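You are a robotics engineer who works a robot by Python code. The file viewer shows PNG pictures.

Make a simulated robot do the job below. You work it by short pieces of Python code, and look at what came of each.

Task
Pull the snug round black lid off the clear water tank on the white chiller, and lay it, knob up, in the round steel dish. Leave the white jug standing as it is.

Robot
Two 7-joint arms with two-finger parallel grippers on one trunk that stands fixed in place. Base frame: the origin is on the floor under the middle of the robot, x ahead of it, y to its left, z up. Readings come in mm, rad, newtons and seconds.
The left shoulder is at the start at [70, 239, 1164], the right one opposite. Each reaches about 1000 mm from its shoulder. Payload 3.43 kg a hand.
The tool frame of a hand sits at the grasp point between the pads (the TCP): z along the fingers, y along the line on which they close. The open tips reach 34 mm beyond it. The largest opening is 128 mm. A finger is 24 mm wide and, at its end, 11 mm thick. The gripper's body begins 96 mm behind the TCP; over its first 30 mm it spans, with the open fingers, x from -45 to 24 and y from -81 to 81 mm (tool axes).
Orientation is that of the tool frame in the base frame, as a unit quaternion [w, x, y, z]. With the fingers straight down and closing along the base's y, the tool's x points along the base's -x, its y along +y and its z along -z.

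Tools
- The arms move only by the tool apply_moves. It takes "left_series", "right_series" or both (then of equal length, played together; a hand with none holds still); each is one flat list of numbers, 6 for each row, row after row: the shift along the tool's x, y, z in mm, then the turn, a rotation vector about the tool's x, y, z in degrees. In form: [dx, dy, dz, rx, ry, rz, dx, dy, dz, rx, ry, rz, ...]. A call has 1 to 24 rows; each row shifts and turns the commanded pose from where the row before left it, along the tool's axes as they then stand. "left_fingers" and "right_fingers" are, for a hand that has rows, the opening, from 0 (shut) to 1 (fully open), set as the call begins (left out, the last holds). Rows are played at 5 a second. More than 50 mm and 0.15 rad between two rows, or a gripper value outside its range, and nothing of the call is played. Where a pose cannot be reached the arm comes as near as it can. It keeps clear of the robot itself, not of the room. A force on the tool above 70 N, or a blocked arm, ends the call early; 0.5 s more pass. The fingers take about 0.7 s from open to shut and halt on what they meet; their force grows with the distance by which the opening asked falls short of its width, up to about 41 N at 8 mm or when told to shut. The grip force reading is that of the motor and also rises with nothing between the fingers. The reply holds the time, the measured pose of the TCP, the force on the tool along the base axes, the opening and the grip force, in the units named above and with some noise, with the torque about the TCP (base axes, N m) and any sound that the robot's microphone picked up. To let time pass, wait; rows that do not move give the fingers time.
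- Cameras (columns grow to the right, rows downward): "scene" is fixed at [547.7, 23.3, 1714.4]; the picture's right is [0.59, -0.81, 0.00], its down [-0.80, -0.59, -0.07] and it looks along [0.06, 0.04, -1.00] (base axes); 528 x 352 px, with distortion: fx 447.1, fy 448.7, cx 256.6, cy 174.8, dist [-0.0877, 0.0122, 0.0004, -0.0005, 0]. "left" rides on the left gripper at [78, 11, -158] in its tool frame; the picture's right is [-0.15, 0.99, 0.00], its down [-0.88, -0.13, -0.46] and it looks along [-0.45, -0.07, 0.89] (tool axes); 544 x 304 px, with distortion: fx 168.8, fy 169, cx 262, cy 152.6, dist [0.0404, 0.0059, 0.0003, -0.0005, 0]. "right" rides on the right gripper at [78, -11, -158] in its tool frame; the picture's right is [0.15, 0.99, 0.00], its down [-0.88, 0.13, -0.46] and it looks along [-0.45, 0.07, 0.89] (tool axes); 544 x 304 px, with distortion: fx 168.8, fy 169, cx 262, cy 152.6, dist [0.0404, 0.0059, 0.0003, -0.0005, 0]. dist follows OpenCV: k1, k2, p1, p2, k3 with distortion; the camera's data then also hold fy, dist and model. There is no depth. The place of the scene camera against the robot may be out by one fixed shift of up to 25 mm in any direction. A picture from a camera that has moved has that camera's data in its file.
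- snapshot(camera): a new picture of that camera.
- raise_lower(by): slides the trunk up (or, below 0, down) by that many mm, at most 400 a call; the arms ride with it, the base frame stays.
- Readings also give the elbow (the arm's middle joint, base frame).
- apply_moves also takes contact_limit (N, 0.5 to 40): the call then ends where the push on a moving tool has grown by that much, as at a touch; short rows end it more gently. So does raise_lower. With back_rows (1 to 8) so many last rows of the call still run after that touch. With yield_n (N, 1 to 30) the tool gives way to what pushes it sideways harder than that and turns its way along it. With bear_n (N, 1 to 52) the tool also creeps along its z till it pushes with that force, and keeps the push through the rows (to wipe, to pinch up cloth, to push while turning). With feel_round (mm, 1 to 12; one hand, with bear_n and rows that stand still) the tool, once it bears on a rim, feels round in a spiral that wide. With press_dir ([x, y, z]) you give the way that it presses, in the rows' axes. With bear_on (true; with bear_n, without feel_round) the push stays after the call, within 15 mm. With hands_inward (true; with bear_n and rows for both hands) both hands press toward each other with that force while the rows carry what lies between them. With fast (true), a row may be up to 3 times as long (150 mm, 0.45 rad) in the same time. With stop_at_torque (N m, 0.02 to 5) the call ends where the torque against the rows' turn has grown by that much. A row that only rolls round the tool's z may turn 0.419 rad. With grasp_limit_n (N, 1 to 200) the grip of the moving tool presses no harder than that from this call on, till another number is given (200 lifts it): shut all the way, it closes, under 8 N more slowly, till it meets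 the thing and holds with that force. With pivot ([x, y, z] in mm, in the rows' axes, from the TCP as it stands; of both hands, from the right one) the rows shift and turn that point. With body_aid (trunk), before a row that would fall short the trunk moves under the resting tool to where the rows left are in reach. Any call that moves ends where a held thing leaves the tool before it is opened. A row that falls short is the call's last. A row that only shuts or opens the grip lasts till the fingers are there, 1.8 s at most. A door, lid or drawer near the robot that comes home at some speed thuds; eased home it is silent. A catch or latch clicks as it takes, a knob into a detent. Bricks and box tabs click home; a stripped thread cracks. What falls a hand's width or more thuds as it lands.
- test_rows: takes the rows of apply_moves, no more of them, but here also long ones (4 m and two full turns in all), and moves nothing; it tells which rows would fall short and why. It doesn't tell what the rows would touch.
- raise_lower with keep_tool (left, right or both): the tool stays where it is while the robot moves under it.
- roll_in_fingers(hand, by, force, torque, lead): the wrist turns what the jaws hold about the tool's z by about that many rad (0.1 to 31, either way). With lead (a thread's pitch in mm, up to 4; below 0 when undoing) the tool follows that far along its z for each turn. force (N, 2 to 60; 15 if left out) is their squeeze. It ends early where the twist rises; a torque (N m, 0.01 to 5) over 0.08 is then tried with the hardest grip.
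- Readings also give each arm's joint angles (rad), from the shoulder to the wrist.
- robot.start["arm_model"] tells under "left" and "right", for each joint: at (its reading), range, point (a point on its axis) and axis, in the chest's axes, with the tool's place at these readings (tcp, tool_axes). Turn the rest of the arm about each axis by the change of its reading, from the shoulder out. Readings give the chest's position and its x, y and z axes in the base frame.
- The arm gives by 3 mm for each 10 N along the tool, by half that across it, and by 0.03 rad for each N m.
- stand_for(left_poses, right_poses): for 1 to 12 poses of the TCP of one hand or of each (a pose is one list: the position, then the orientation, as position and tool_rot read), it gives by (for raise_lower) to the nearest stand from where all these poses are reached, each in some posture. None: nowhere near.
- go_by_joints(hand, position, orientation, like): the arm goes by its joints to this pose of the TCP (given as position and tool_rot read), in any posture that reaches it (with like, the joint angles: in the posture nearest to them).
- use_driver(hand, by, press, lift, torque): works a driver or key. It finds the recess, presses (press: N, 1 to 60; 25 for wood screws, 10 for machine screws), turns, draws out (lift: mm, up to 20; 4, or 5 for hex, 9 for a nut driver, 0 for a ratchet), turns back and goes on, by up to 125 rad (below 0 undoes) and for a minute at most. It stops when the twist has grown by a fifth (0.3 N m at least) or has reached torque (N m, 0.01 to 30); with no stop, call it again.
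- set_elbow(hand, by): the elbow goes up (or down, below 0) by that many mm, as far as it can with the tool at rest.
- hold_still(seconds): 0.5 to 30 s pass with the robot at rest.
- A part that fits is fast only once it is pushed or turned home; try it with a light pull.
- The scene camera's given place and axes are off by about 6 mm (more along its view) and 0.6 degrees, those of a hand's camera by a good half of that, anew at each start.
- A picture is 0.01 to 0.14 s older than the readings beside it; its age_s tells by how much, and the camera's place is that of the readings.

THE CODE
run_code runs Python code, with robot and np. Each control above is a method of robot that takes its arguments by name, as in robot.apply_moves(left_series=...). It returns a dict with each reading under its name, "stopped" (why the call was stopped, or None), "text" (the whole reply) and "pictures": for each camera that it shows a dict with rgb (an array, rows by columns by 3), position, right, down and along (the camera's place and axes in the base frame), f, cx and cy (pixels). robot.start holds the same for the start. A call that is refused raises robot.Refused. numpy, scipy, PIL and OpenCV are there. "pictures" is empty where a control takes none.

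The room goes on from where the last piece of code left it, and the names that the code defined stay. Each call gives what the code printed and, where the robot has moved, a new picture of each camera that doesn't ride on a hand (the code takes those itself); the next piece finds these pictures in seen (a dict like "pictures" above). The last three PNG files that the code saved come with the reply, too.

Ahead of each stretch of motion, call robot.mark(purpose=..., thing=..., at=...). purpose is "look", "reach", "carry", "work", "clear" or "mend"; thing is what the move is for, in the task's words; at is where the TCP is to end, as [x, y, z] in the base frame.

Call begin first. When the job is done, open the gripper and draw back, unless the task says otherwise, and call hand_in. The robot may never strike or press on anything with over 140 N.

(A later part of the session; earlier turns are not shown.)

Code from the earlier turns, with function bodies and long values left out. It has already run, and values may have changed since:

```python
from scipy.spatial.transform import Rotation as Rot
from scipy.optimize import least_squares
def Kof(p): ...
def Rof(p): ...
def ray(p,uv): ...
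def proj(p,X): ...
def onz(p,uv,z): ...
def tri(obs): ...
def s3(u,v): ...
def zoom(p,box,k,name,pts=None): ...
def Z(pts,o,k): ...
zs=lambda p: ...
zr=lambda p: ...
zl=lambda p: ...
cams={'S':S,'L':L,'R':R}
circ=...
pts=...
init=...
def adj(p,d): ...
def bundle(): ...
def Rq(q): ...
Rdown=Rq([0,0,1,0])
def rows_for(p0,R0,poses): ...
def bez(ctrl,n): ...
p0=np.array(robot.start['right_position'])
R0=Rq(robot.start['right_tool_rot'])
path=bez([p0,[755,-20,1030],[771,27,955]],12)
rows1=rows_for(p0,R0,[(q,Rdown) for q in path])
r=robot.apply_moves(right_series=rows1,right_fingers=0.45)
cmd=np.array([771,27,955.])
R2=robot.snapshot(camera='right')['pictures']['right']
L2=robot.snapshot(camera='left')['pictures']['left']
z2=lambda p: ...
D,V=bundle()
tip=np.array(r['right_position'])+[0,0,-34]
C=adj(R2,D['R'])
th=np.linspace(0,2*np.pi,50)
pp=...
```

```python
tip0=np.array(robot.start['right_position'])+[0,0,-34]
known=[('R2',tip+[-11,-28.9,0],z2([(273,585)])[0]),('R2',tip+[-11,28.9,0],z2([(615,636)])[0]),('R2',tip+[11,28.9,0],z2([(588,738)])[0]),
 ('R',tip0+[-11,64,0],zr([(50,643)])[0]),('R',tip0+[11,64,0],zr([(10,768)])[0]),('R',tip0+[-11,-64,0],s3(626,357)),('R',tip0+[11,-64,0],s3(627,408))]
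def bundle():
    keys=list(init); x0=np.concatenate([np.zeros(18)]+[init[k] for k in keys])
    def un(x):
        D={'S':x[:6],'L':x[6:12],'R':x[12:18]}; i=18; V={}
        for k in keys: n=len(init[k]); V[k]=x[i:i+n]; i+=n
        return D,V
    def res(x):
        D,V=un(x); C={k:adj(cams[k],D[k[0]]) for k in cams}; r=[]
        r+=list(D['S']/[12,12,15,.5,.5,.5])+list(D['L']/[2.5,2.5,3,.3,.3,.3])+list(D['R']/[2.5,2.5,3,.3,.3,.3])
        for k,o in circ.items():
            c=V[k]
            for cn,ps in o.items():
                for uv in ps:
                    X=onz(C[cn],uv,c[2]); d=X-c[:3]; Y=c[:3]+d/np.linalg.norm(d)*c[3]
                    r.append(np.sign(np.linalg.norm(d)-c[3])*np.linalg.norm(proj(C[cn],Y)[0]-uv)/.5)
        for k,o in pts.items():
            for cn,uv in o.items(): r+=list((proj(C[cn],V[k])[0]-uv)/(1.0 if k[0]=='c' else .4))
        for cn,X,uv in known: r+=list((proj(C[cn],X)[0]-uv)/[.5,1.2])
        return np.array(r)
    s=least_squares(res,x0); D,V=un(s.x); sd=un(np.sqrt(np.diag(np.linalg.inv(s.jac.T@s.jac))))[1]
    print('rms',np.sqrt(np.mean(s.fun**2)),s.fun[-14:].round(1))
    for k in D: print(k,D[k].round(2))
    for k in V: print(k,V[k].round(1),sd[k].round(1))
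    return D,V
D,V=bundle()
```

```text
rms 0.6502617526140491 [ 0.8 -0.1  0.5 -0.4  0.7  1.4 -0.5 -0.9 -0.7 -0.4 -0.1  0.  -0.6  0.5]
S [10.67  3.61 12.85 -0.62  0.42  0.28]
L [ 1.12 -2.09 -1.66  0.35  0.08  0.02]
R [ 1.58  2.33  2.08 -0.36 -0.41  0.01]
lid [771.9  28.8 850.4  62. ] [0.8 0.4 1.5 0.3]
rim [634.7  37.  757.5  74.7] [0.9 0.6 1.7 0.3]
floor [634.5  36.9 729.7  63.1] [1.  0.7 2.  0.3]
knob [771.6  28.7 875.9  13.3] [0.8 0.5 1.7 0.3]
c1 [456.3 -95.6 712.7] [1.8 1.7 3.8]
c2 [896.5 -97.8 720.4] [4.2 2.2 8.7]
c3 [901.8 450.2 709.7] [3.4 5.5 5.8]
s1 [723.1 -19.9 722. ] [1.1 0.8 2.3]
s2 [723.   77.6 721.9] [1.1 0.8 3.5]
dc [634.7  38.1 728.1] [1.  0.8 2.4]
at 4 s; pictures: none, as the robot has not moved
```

```python
def go(ctrl,n,**kw):
    global cmd
    path=bez([cmd]+ctrl,n)
    r=robot.apply_moves(right_series=rows_for(cmd,Rdown,[(q,Rdown) for q in path]),**kw)
    cmd=np.array(ctrl[-1],float); show(r); return r
def show(r): print('\n'.join(l for l in r['text'].split('\n') if not l.startswith(('left','chest','trunk','right_elbow','right joints'))),'\nstopped:',r['stopped'])
robot.mark(purpose='reach',thing='knob of the round black lid',at=[772,29,888])
r=go([[772.1,29.1,888.3]],5)
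if r['stopped'] is None and np.linalg.norm(r['right_ft_force'])<4:
    r=robot.apply_moves(right_series=[0]*6,right_fingers=0); show(r)
R3=robot.snapshot(camera='right')['pictures']['right']
zoom(R3,(180,40,350,220),6,'b.png')
```

```text
time_s: 5.0
right_position: [770.7, 28.9, 889.1]
right_tool_rot: [-0.002, -0.001, 1.0, -0.001]
right_ft_force: [-1.0, -1.0, 0.2]
right_torque: [0.02, -0.03, -0.02]
right_finger_gap: 57.8
right_gripper_force: 0.1
right_joint angles: [1.489, -0.082, -1.463, 0.648, 1.429, -1.574, 0.724] 
stopped: None
time_s: 5.8
right_position: [772.8, 28.8, 890.1]
right_tool_rot: [0.0, -0.001, 1.0, 0.001]
right_ft_force: [-1.0, 2.0, 3.0]
right_mean force: [-0.05, 1.44, 1.24]
right_torque: [0.3, 0.09, 0.03]
right_finger_gap: 27.3
right_gripper_force: 40.4
right_joint angles: [1.489, -0.084, -1.461, 0.646, 1.428, -1.573, 0.723] 
stopped: None
at 6 s; pictures: scene, b.png
```

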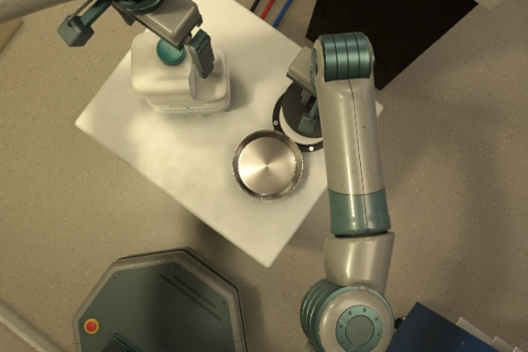

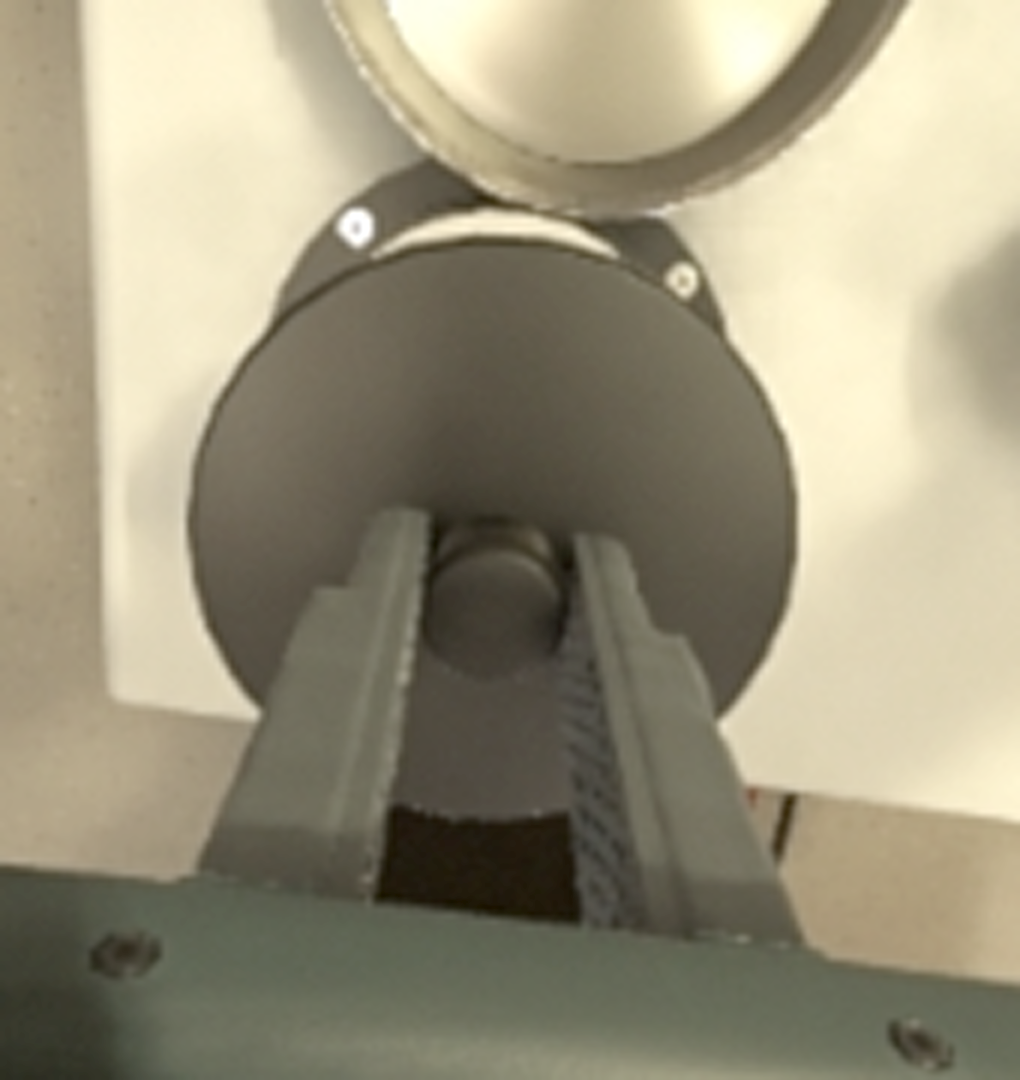

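```python
robot.mark(purpose='work',thing='round black lid, pulled off the water tank',at=[772,29,933])
dz=[2,3,3,3,3,3,4,4,5,5,5,5]
r=robot.apply_moves(right_series=[v for d in dz for v in (0,0,-d,0,0,0)]); show(r)
cmd=cmd+[0,0,sum(dz)]
R4=robot.snapshot(camera='right')['pictures']['right']; L4=robot.snapshot(camera='left')['pictures']['left']
zoom(R4,(180,40,350,220),6,'b.png'); zoom(L4,(90,55,250,205),7,'c.png')
```

```text
time_s: 8.6
right_position: [771.0, 28.2, 932.5]
right_tool_rot: [0.0, -0.001, 1.0, -0.004]
right_ft_force: [0.4, -0.2, -0.4]
right_torque: [-0.01, 0.01, -0.01]
right_finger_gap: 27.3
right_gripper_force: 41.1
right_joint angles: [1.559, -0.073, -1.484, 0.67, 1.487, -1.616, 0.738] 
stopped: None
at 9 s; pictures: scene, b.png, c.png
```

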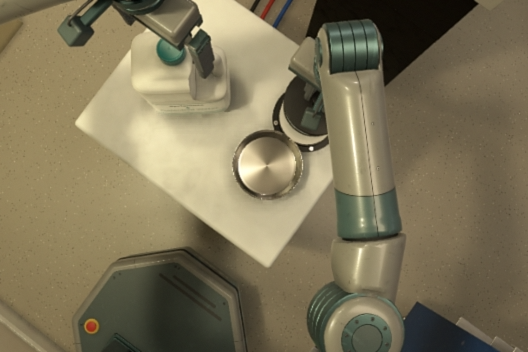

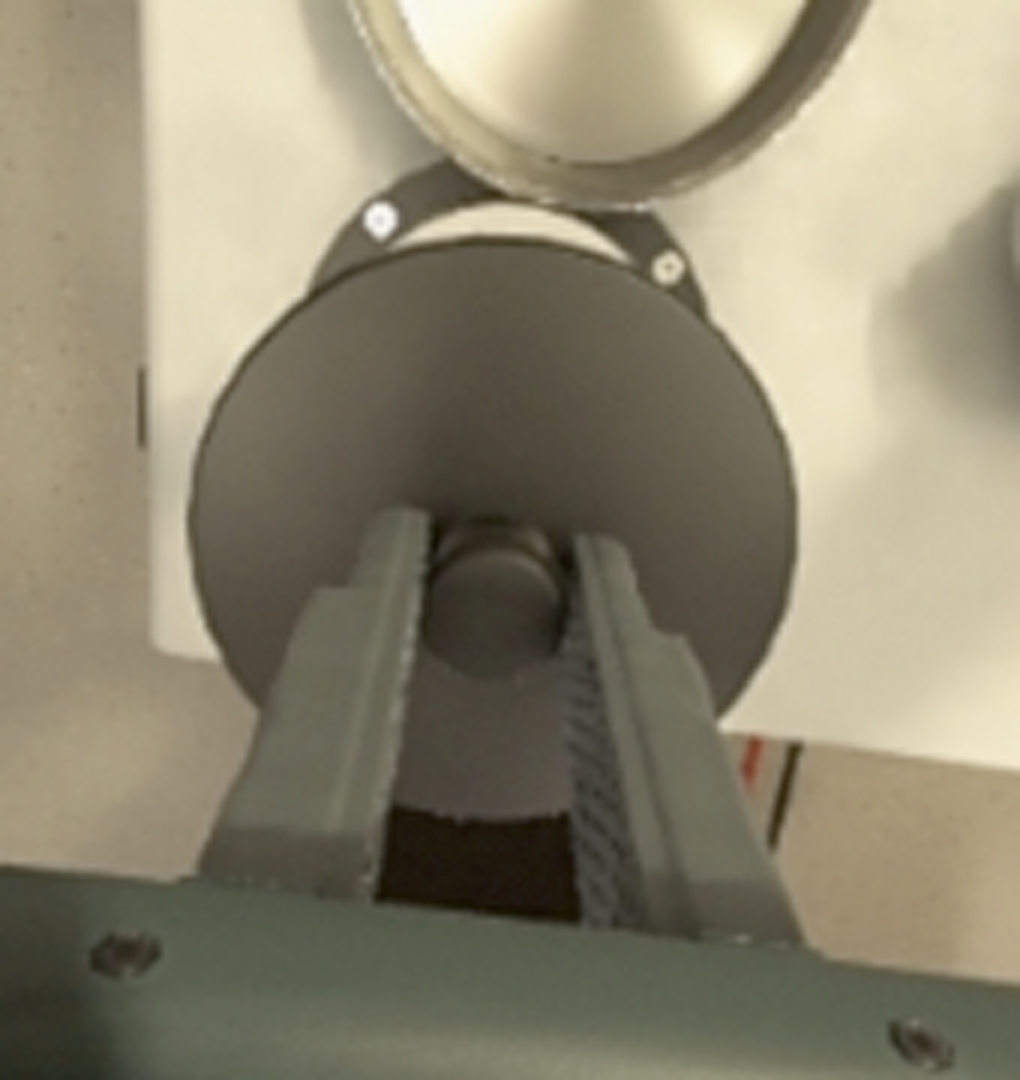

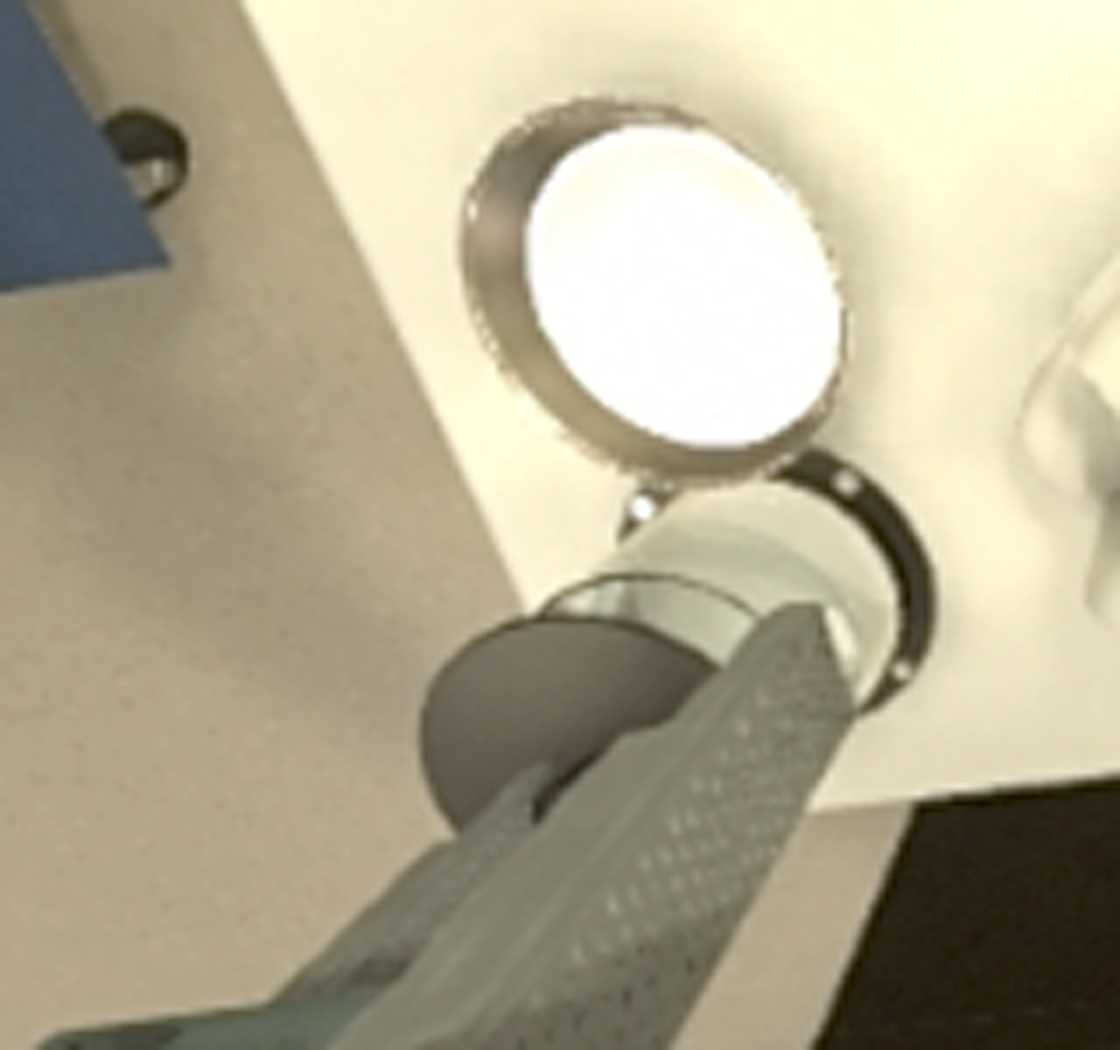

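```python
z6=lambda p:Z(p,(180,40),6)
def fitc(C,ps,rad,x0):
    s=least_squares(lambda c:[np.linalg.norm(onz(C,uv,c[2])-c)-rad for uv in ps],x0); return s.x.round(1),s.fun.round(1)
c,f=fitc(adj(R4,D['R']),z6([(490,236),(188,520),(798,530),(485,822),(300,305),(700,320),(262,720),(722,720)]),62,[772,29,893])
print(c,f,'offset',c-np.array(r['right_position']))
ctrl=[[700,33,950],[620,38,962],[633,37.3,935],[635,37.3,880],[635,37.3,820]]
for q in bez([cmd]+ctrl,12): print(q.round(0),'gap to tank',round(np.hypot(q[0]-772,q[1]-29)-122,1),'lift',round(q[2]-889))
```

```text
[773.   27.2 896.7] [ 0.7 -0.4 -0.   0.6 -0.2 -0.2 -0.  -0.5] offset [  2.   -1.  -35.8]
[768.  29. 934.] gap to tank -118.0 lift 45
[756.  30. 937.] gap to tank -105.8 lift 48
[737.  31. 941.] gap to tank -86.5 lift 52
[711.  33. 945.] gap to tank -61.1 lift 56
[681.  34. 947.] gap to tank -31.2 lift 58
[651.  36. 939.] gap to tank -0.4 lift 50
[636.  37. 912.] gap to tank 14.5 lift 23
[634.  37. 882.] gap to tank 16.0 lift -7
[635.  37. 856.] gap to tank 15.6 lift -33
[635.  37. 837.] gap to tank 15.3 lift -52
[635.  37. 824.] gap to tank 15.3 lift -65
[635.  37. 820.] gap to tank 15.3 lift -69
at 9 s; pictures: none, as the robot has not moved
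```

```python
robot.mark(purpose='carry',thing='round black lid, to the round steel dish',at=[634,38,778])
r=go([[700,33,950],[620,38,962],[632,38,935],[633.6,38,880],[633.6,38,815]],12)
R5=robot.snapshot(camera='right')['pictures']['right']; L5=robot.snapshot(camera='left')['pictures']['left']
zoom(R5,(180,40,350,220),6,'b.png'); zoom(L5,(90,55,250,205),7,'c.png')
```

```text
time_s: 12.2
right_position: [631.2, 36.5, 816.1]
right_tool_rot: [-0.002, -0.001, 1.0, -0.001]
right_ft_force: [-0.3, -0.2, -1.4]
right_torque: [0.01, -0.01, -0.03]
right_finger_gap: 27.3
right_gripper_force: 40.8
right_joint angles: [1.372, 0.152, -1.557, 1.395, 1.377, -1.52, 1.243] 
stopped: None
at 12 s; pictures: scene, b.png, c.png
```

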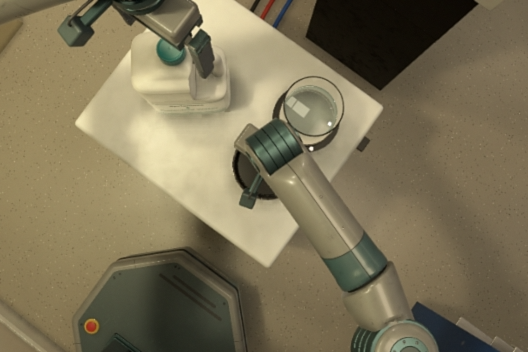

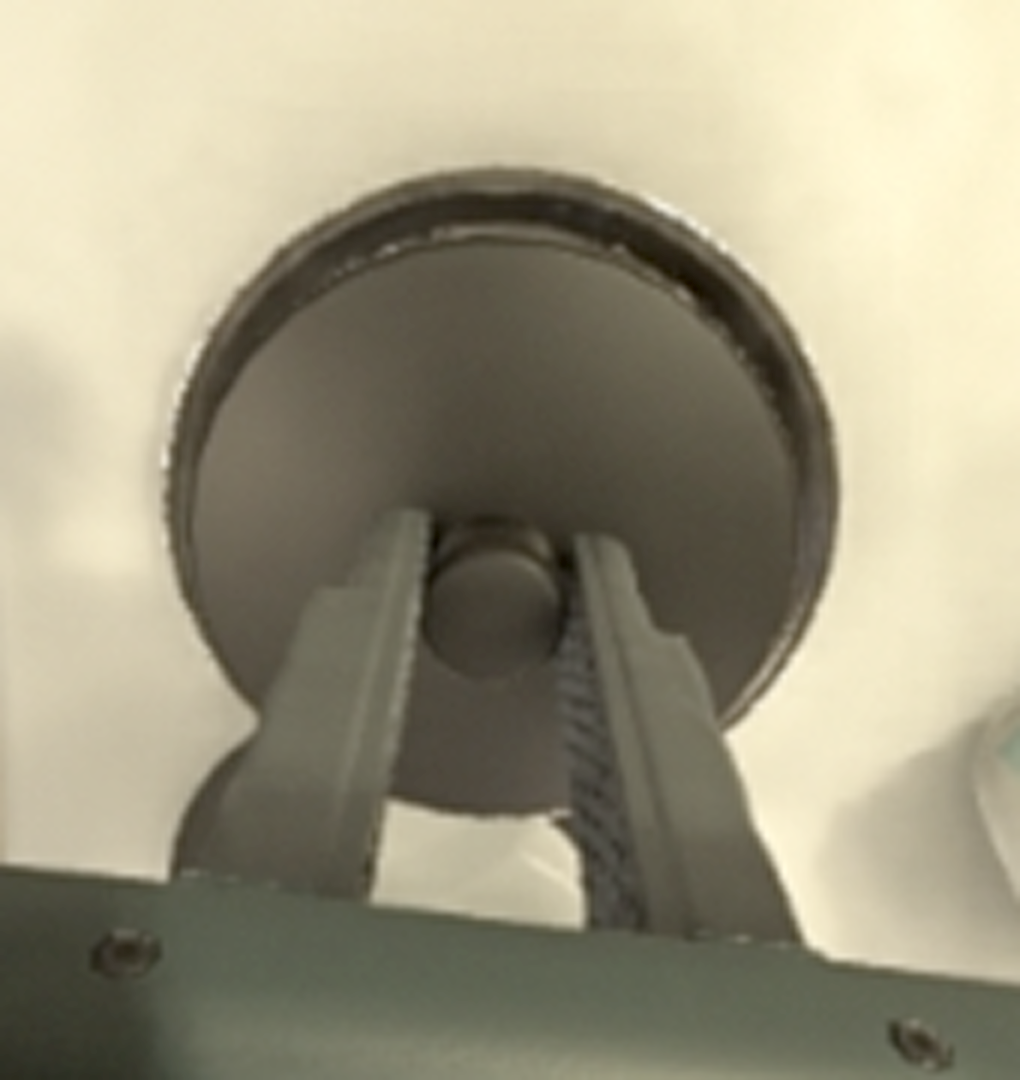

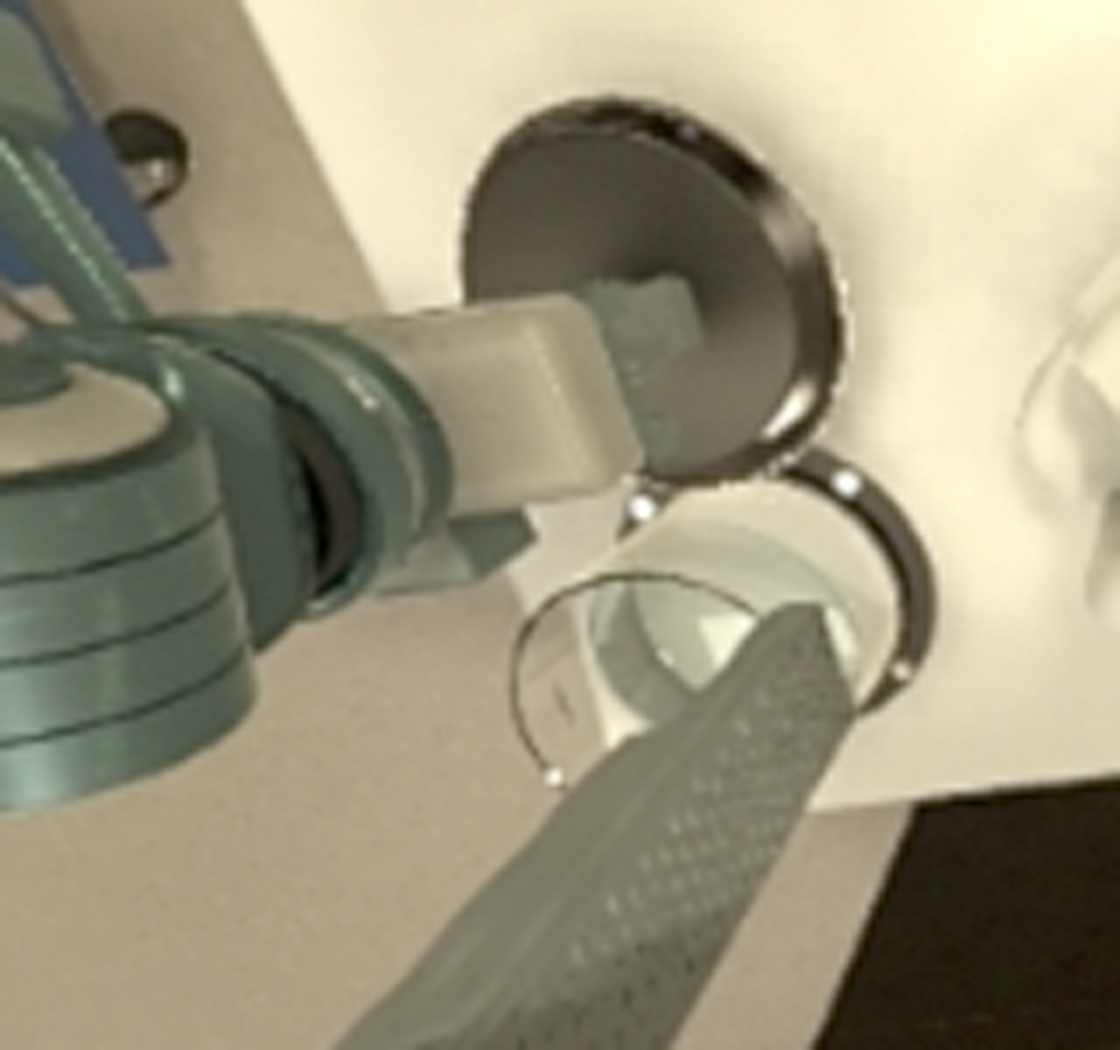

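```python
C=adj(R5,D['R'])
print('lid',fitc(C,z6([(490,236),(188,520),(798,530),(485,820),(300,305),(700,320),(262,720),(722,720)]),62,[634,37,780]))
print('rim',fitc(C,z6([(510,167),(163,480),(840,500),(300,236),(200,355),(720,245),(800,355),(795,655),(745,718),(178,580)]),74.7,[634,37,758]))
print(R5['position'],R5['along'])
```

```text
lid (array([633.8,  35.2, 779.2]), array([ 0.6, -0.3,  0.1,  0.2, -0.3, -0.2,  0.1, -0.3]))
rim (array([635.8,  37.3, 757.5]), array([ 0.5,  0.5,  0.3, -0.2, -0.4,  0.3, -1. ,  0.2, -0.1, -0.2]))
[555.3  24.7 975.1] [ 0.4498  0.0641 -0.8908]
at 12 s; pictures: none, as the robot has not moved
```

```python
robot.mark(purpose='carry',thing='round black lid, into the round steel dish',at=[635,39,775])
way=[[634.3,38.9,807],[635,39.7,799]]+[[635,39.7,z] for z in np.arange(795,754,-4.)]
r=robot.apply_moves(right_series=rows_for(cmd,Rdown,[(q,Rdown) for q in way]),contact_limit=4); show(r)
R6=robot.snapshot(camera='right')['pictures']['right']; L6=robot.snapshot(camera='left')['pictures']['left']
zoom(R6,(180,40,350,220),6,'b.png'); zoom(L6,(90,55,250,205),7,'c.png')
```

```text
time_s: 14.7
right_position: [633.8, 38.1, 781.0]
right_tool_rot: [-0.002, -0.002, 1.0, -0.001]
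right_ft_force: [-1.5, -0.9, -0.1]
right_torque: [0.02, -0.01, -0.03]
right_finger_gap: 27.3
right_gripper_force: 40.9
right_joint angles: [1.321, 0.138, -1.573, 1.351, 1.333, -1.482, 1.222]
stopped in row 9 (right hand): the force on the tool changed by as much as was asked; the commanded pose now lies on the row's line, as far along as the tool got 
stopped: stopped in row 9 (right hand): the force on the tool changed by as much as was asked; the commanded pose now lies on the row's line, as far along as the tool got
at 15 s; pictures: scene, b.png, c.png
```

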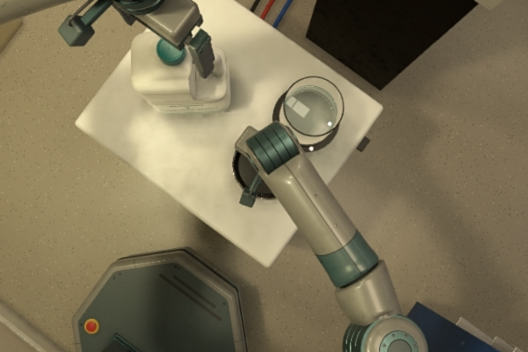

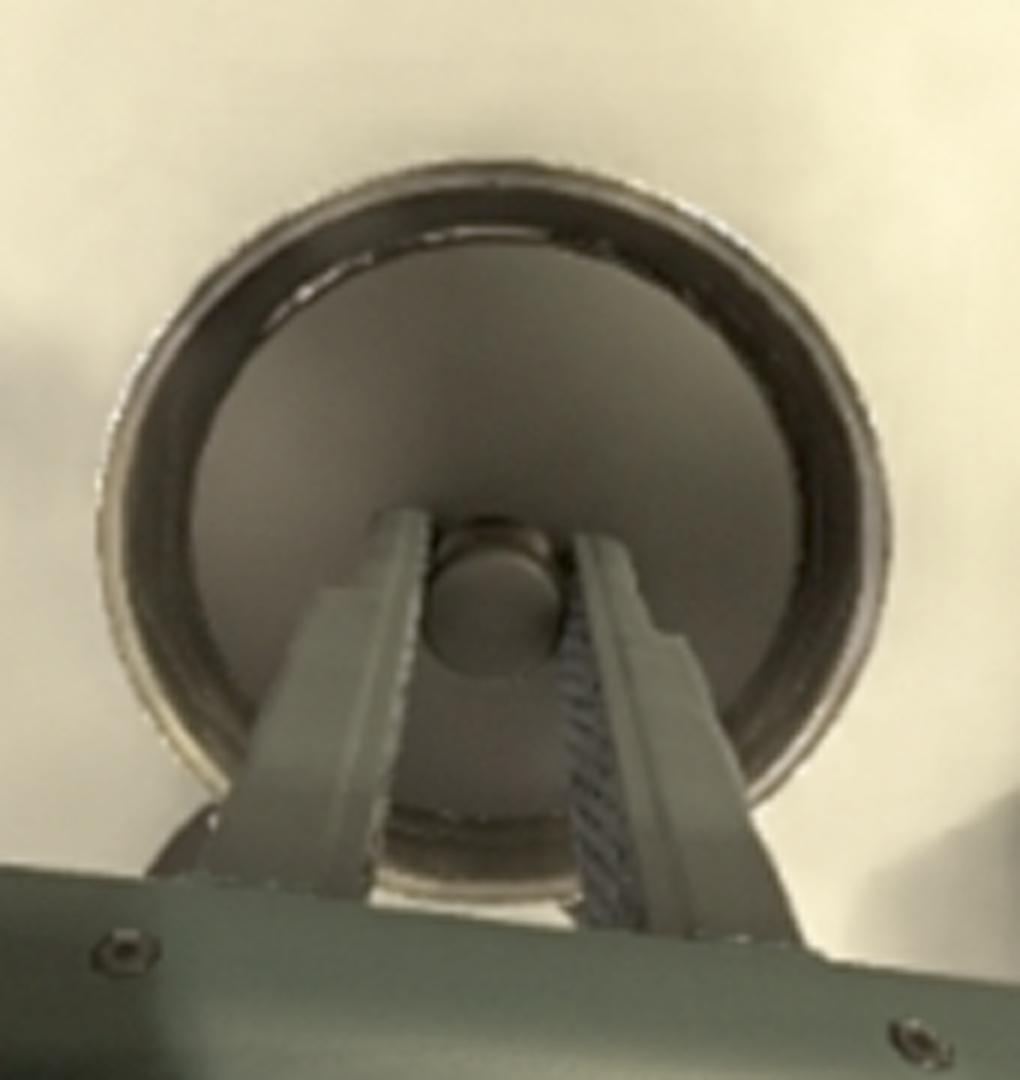

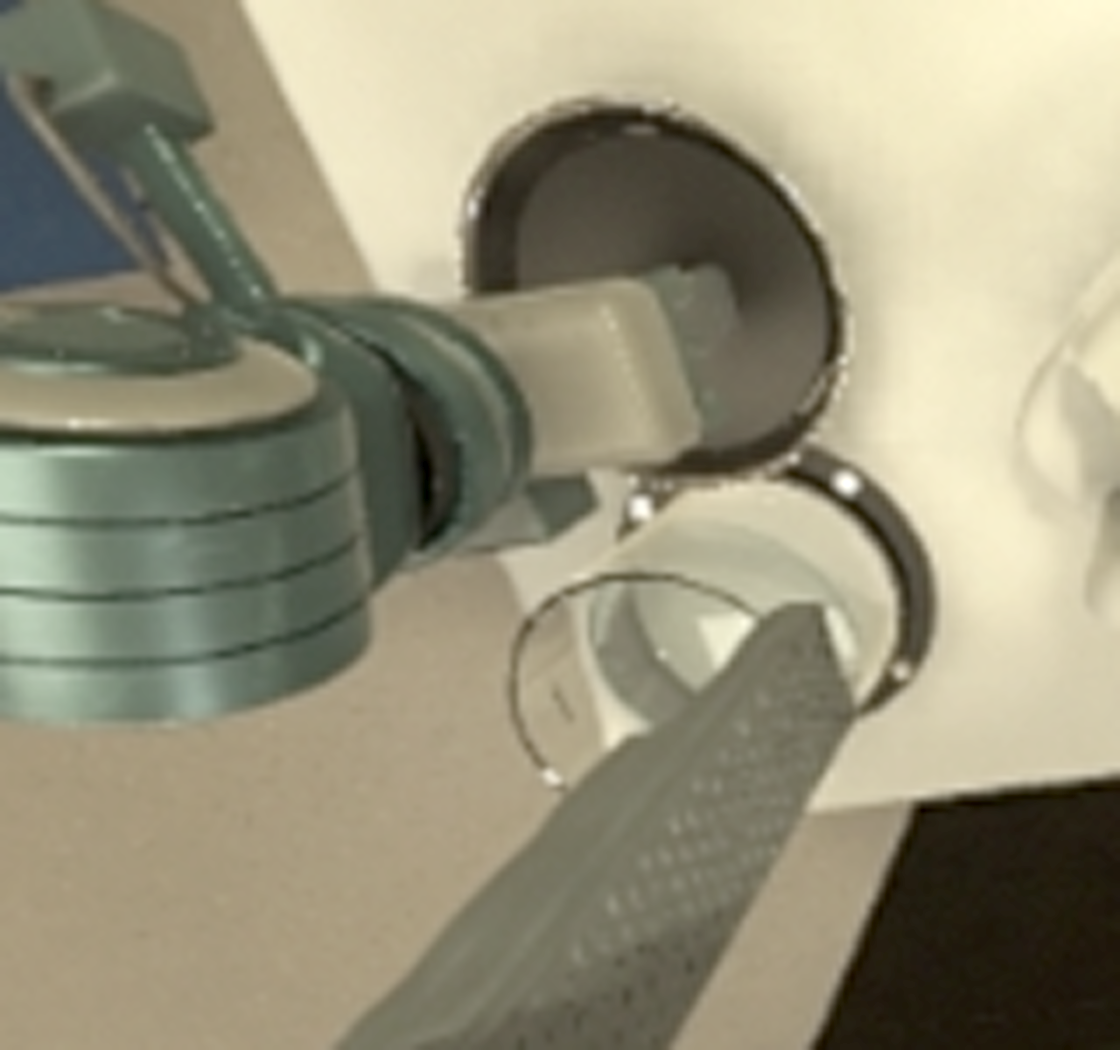

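```python
cmd=np.array([635,39.7,781.])
robot.mark(purpose='clear',thing='round black lid in the round steel dish',at=[620,-110,980])
r=robot.apply_moves(right_series=[0]*6,right_fingers=0.5); print(r['right_finger_gap'],r['stopped'])
if r['right_finger_gap']>50:
    r=go([[635,39.7,900],[630,30,970],[620,-110,980]],10)
R7=robot.snapshot(camera='right')['pictures']['right']; L7=robot.snapshot(camera='left')['pictures']['left']; S7=robot.snapshot(camera='scene')['pictures']['scene']
zoom(S7,(60,0,400,280),4,'a.png'); zoom(R7,(220,20,500,220),5,'b.png'); zoom(L7,(90,20,350,205),5,'c.png')
```

```text
63.5 None
time_s: 17.8
right_position: [619.0, -110.7, 980.2]
right_tool_rot: [-0.002, -0.002, 1.0, -0.001]
right_ft_force: [-0.2, -1.0, -1.0]
right_torque: [-0.02, 0.02, 0.0]
right_finger_gap: 63.5
right_gripper_force: 0.1
right_joint angles: [1.557, 0.482, -1.396, 1.688, 1.576, -1.74, 1.203] 
stopped: None
at 18 s; pictures: scene, a.png, b.png, c.png
```

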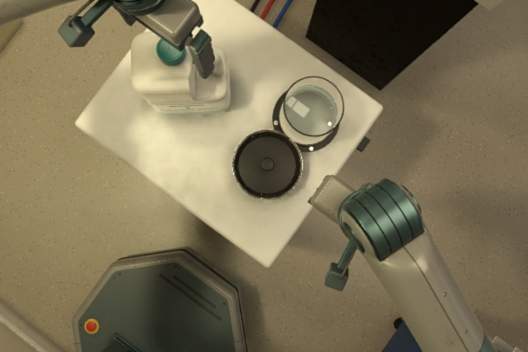

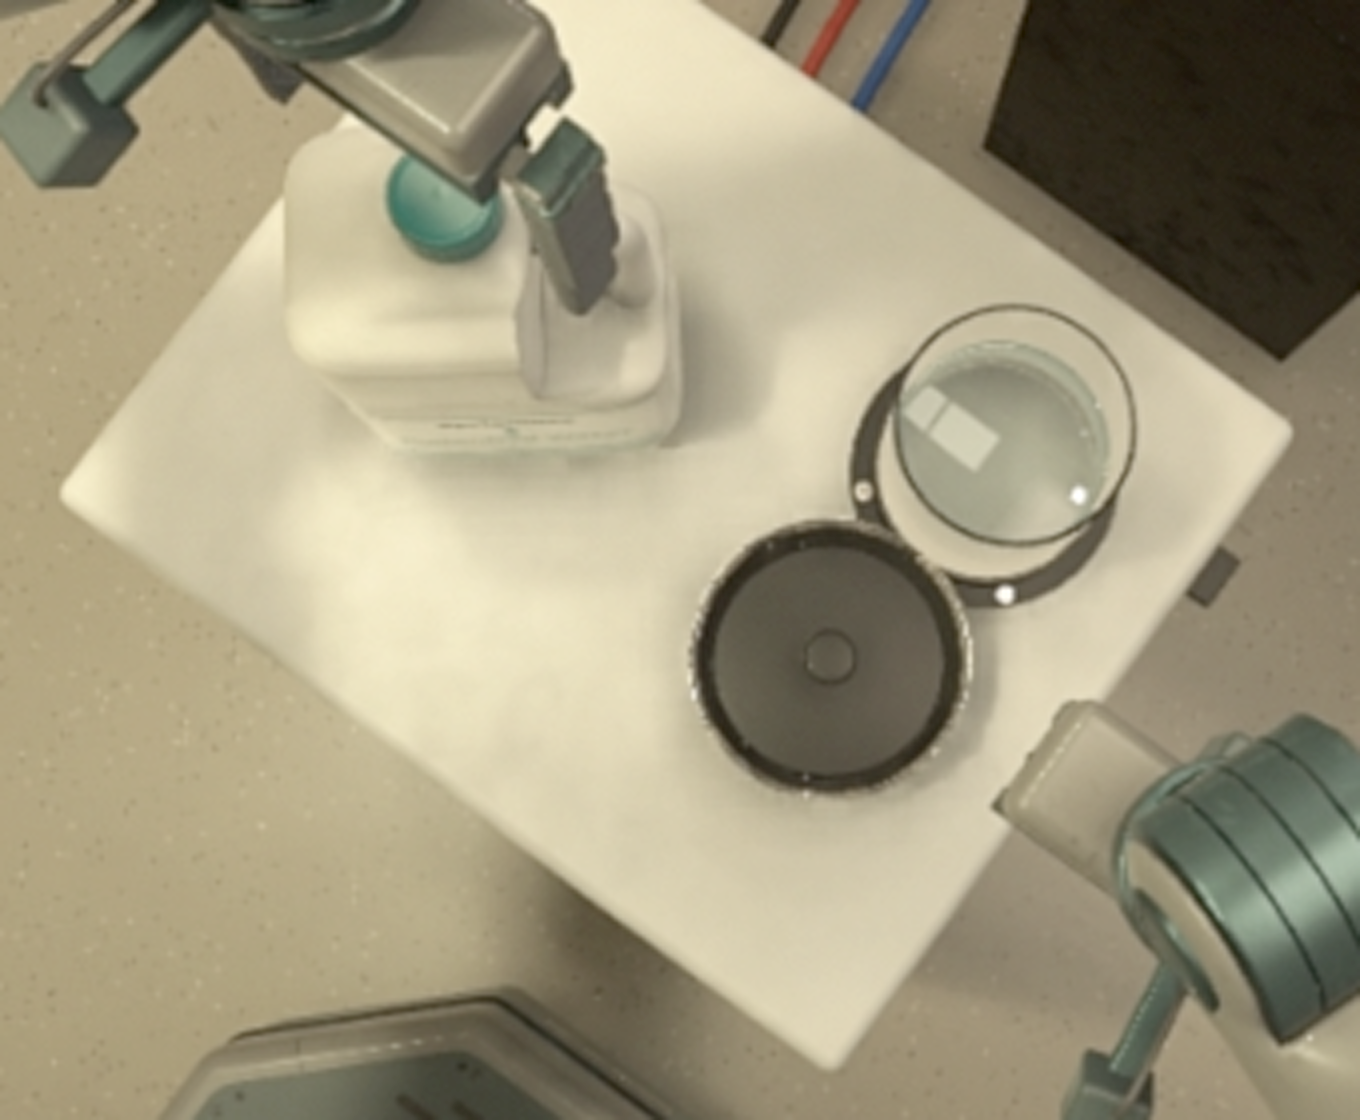

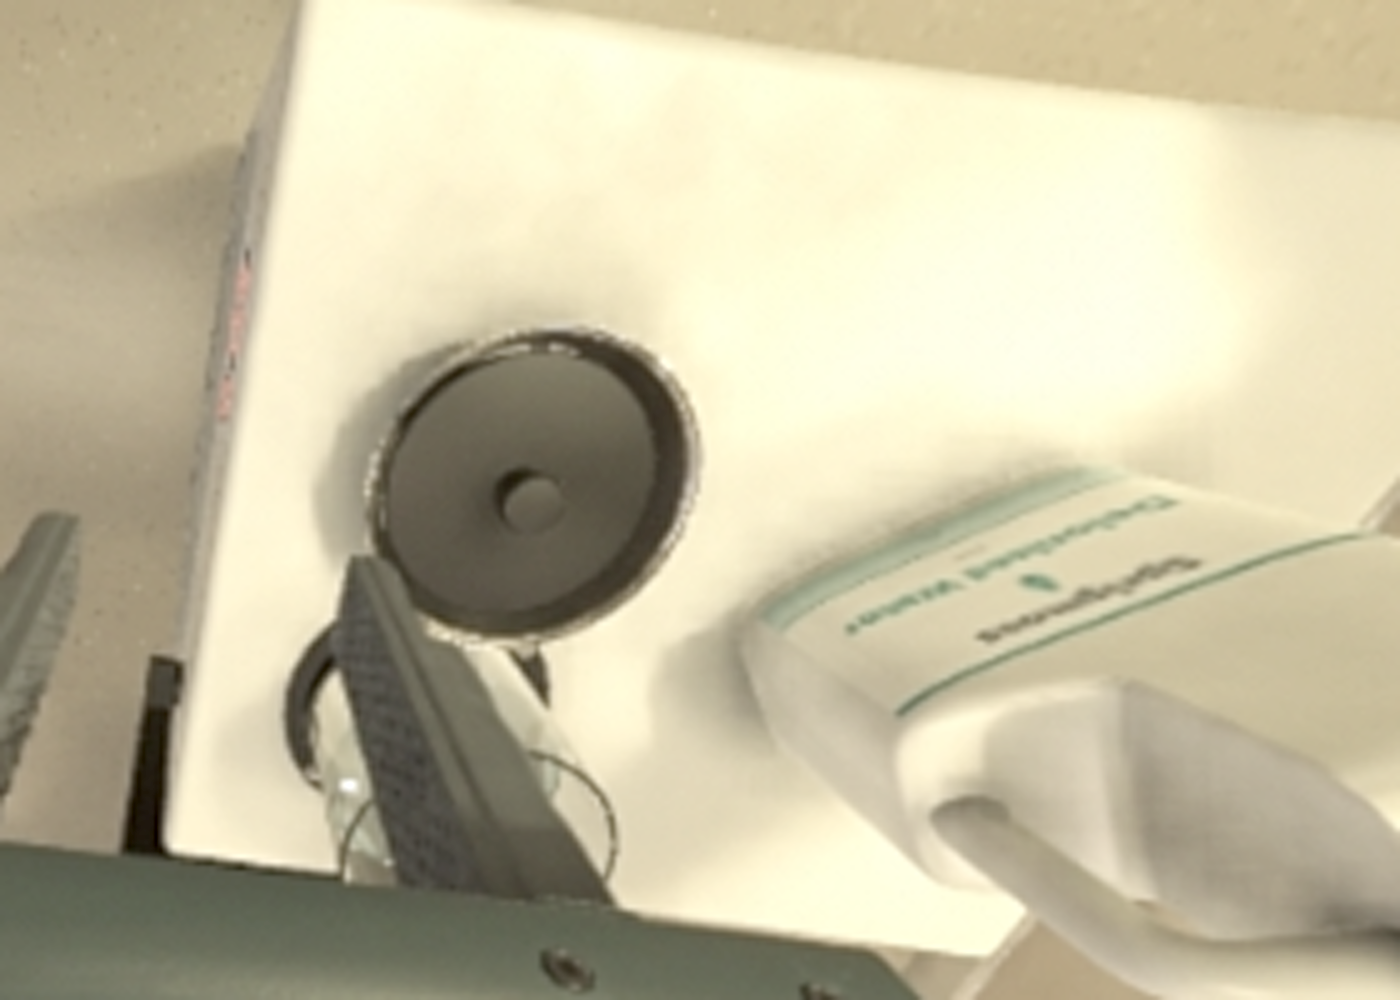

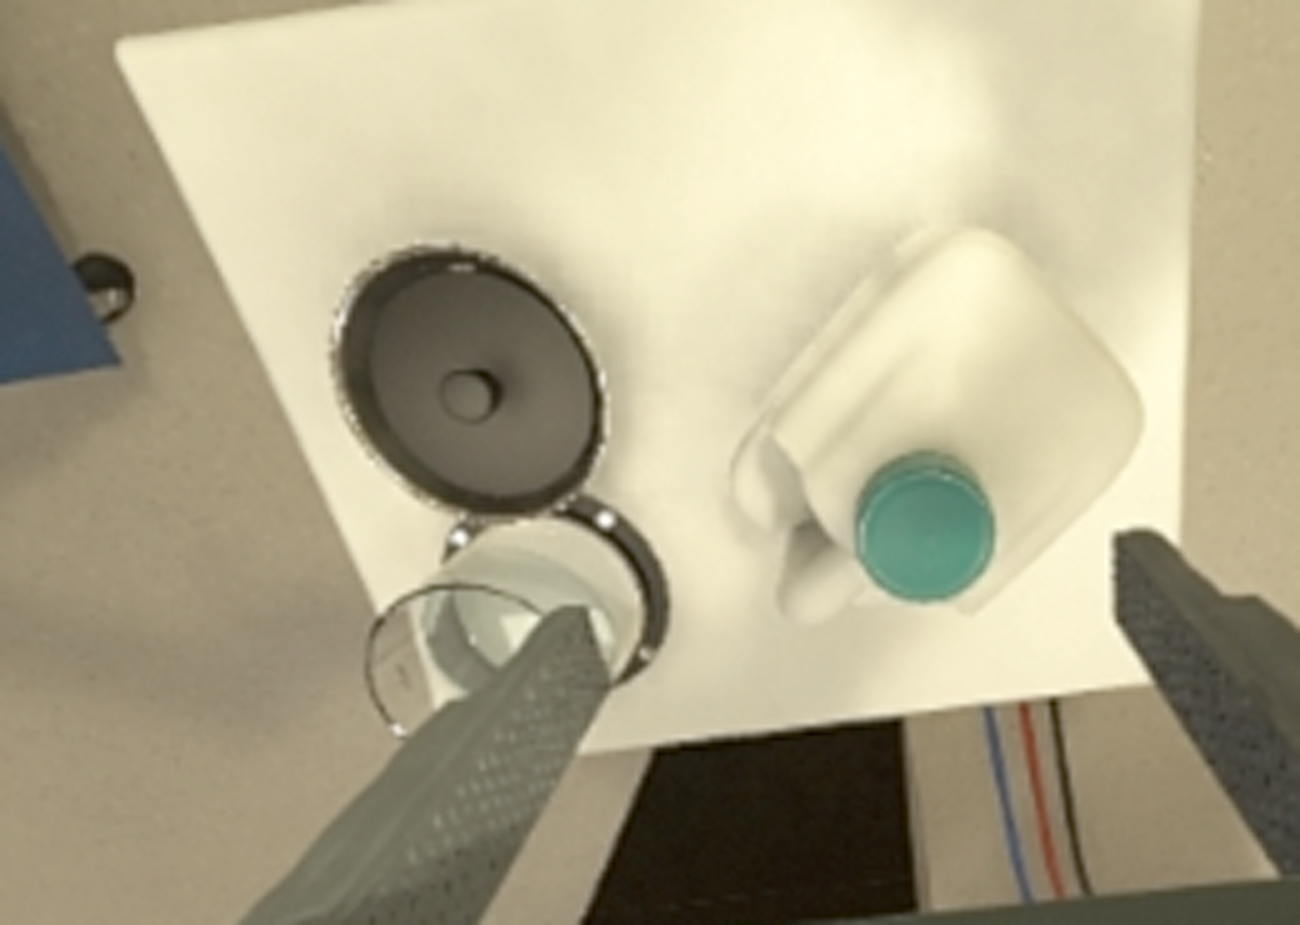

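Request:
hand_in()

```text
Handed in.
```

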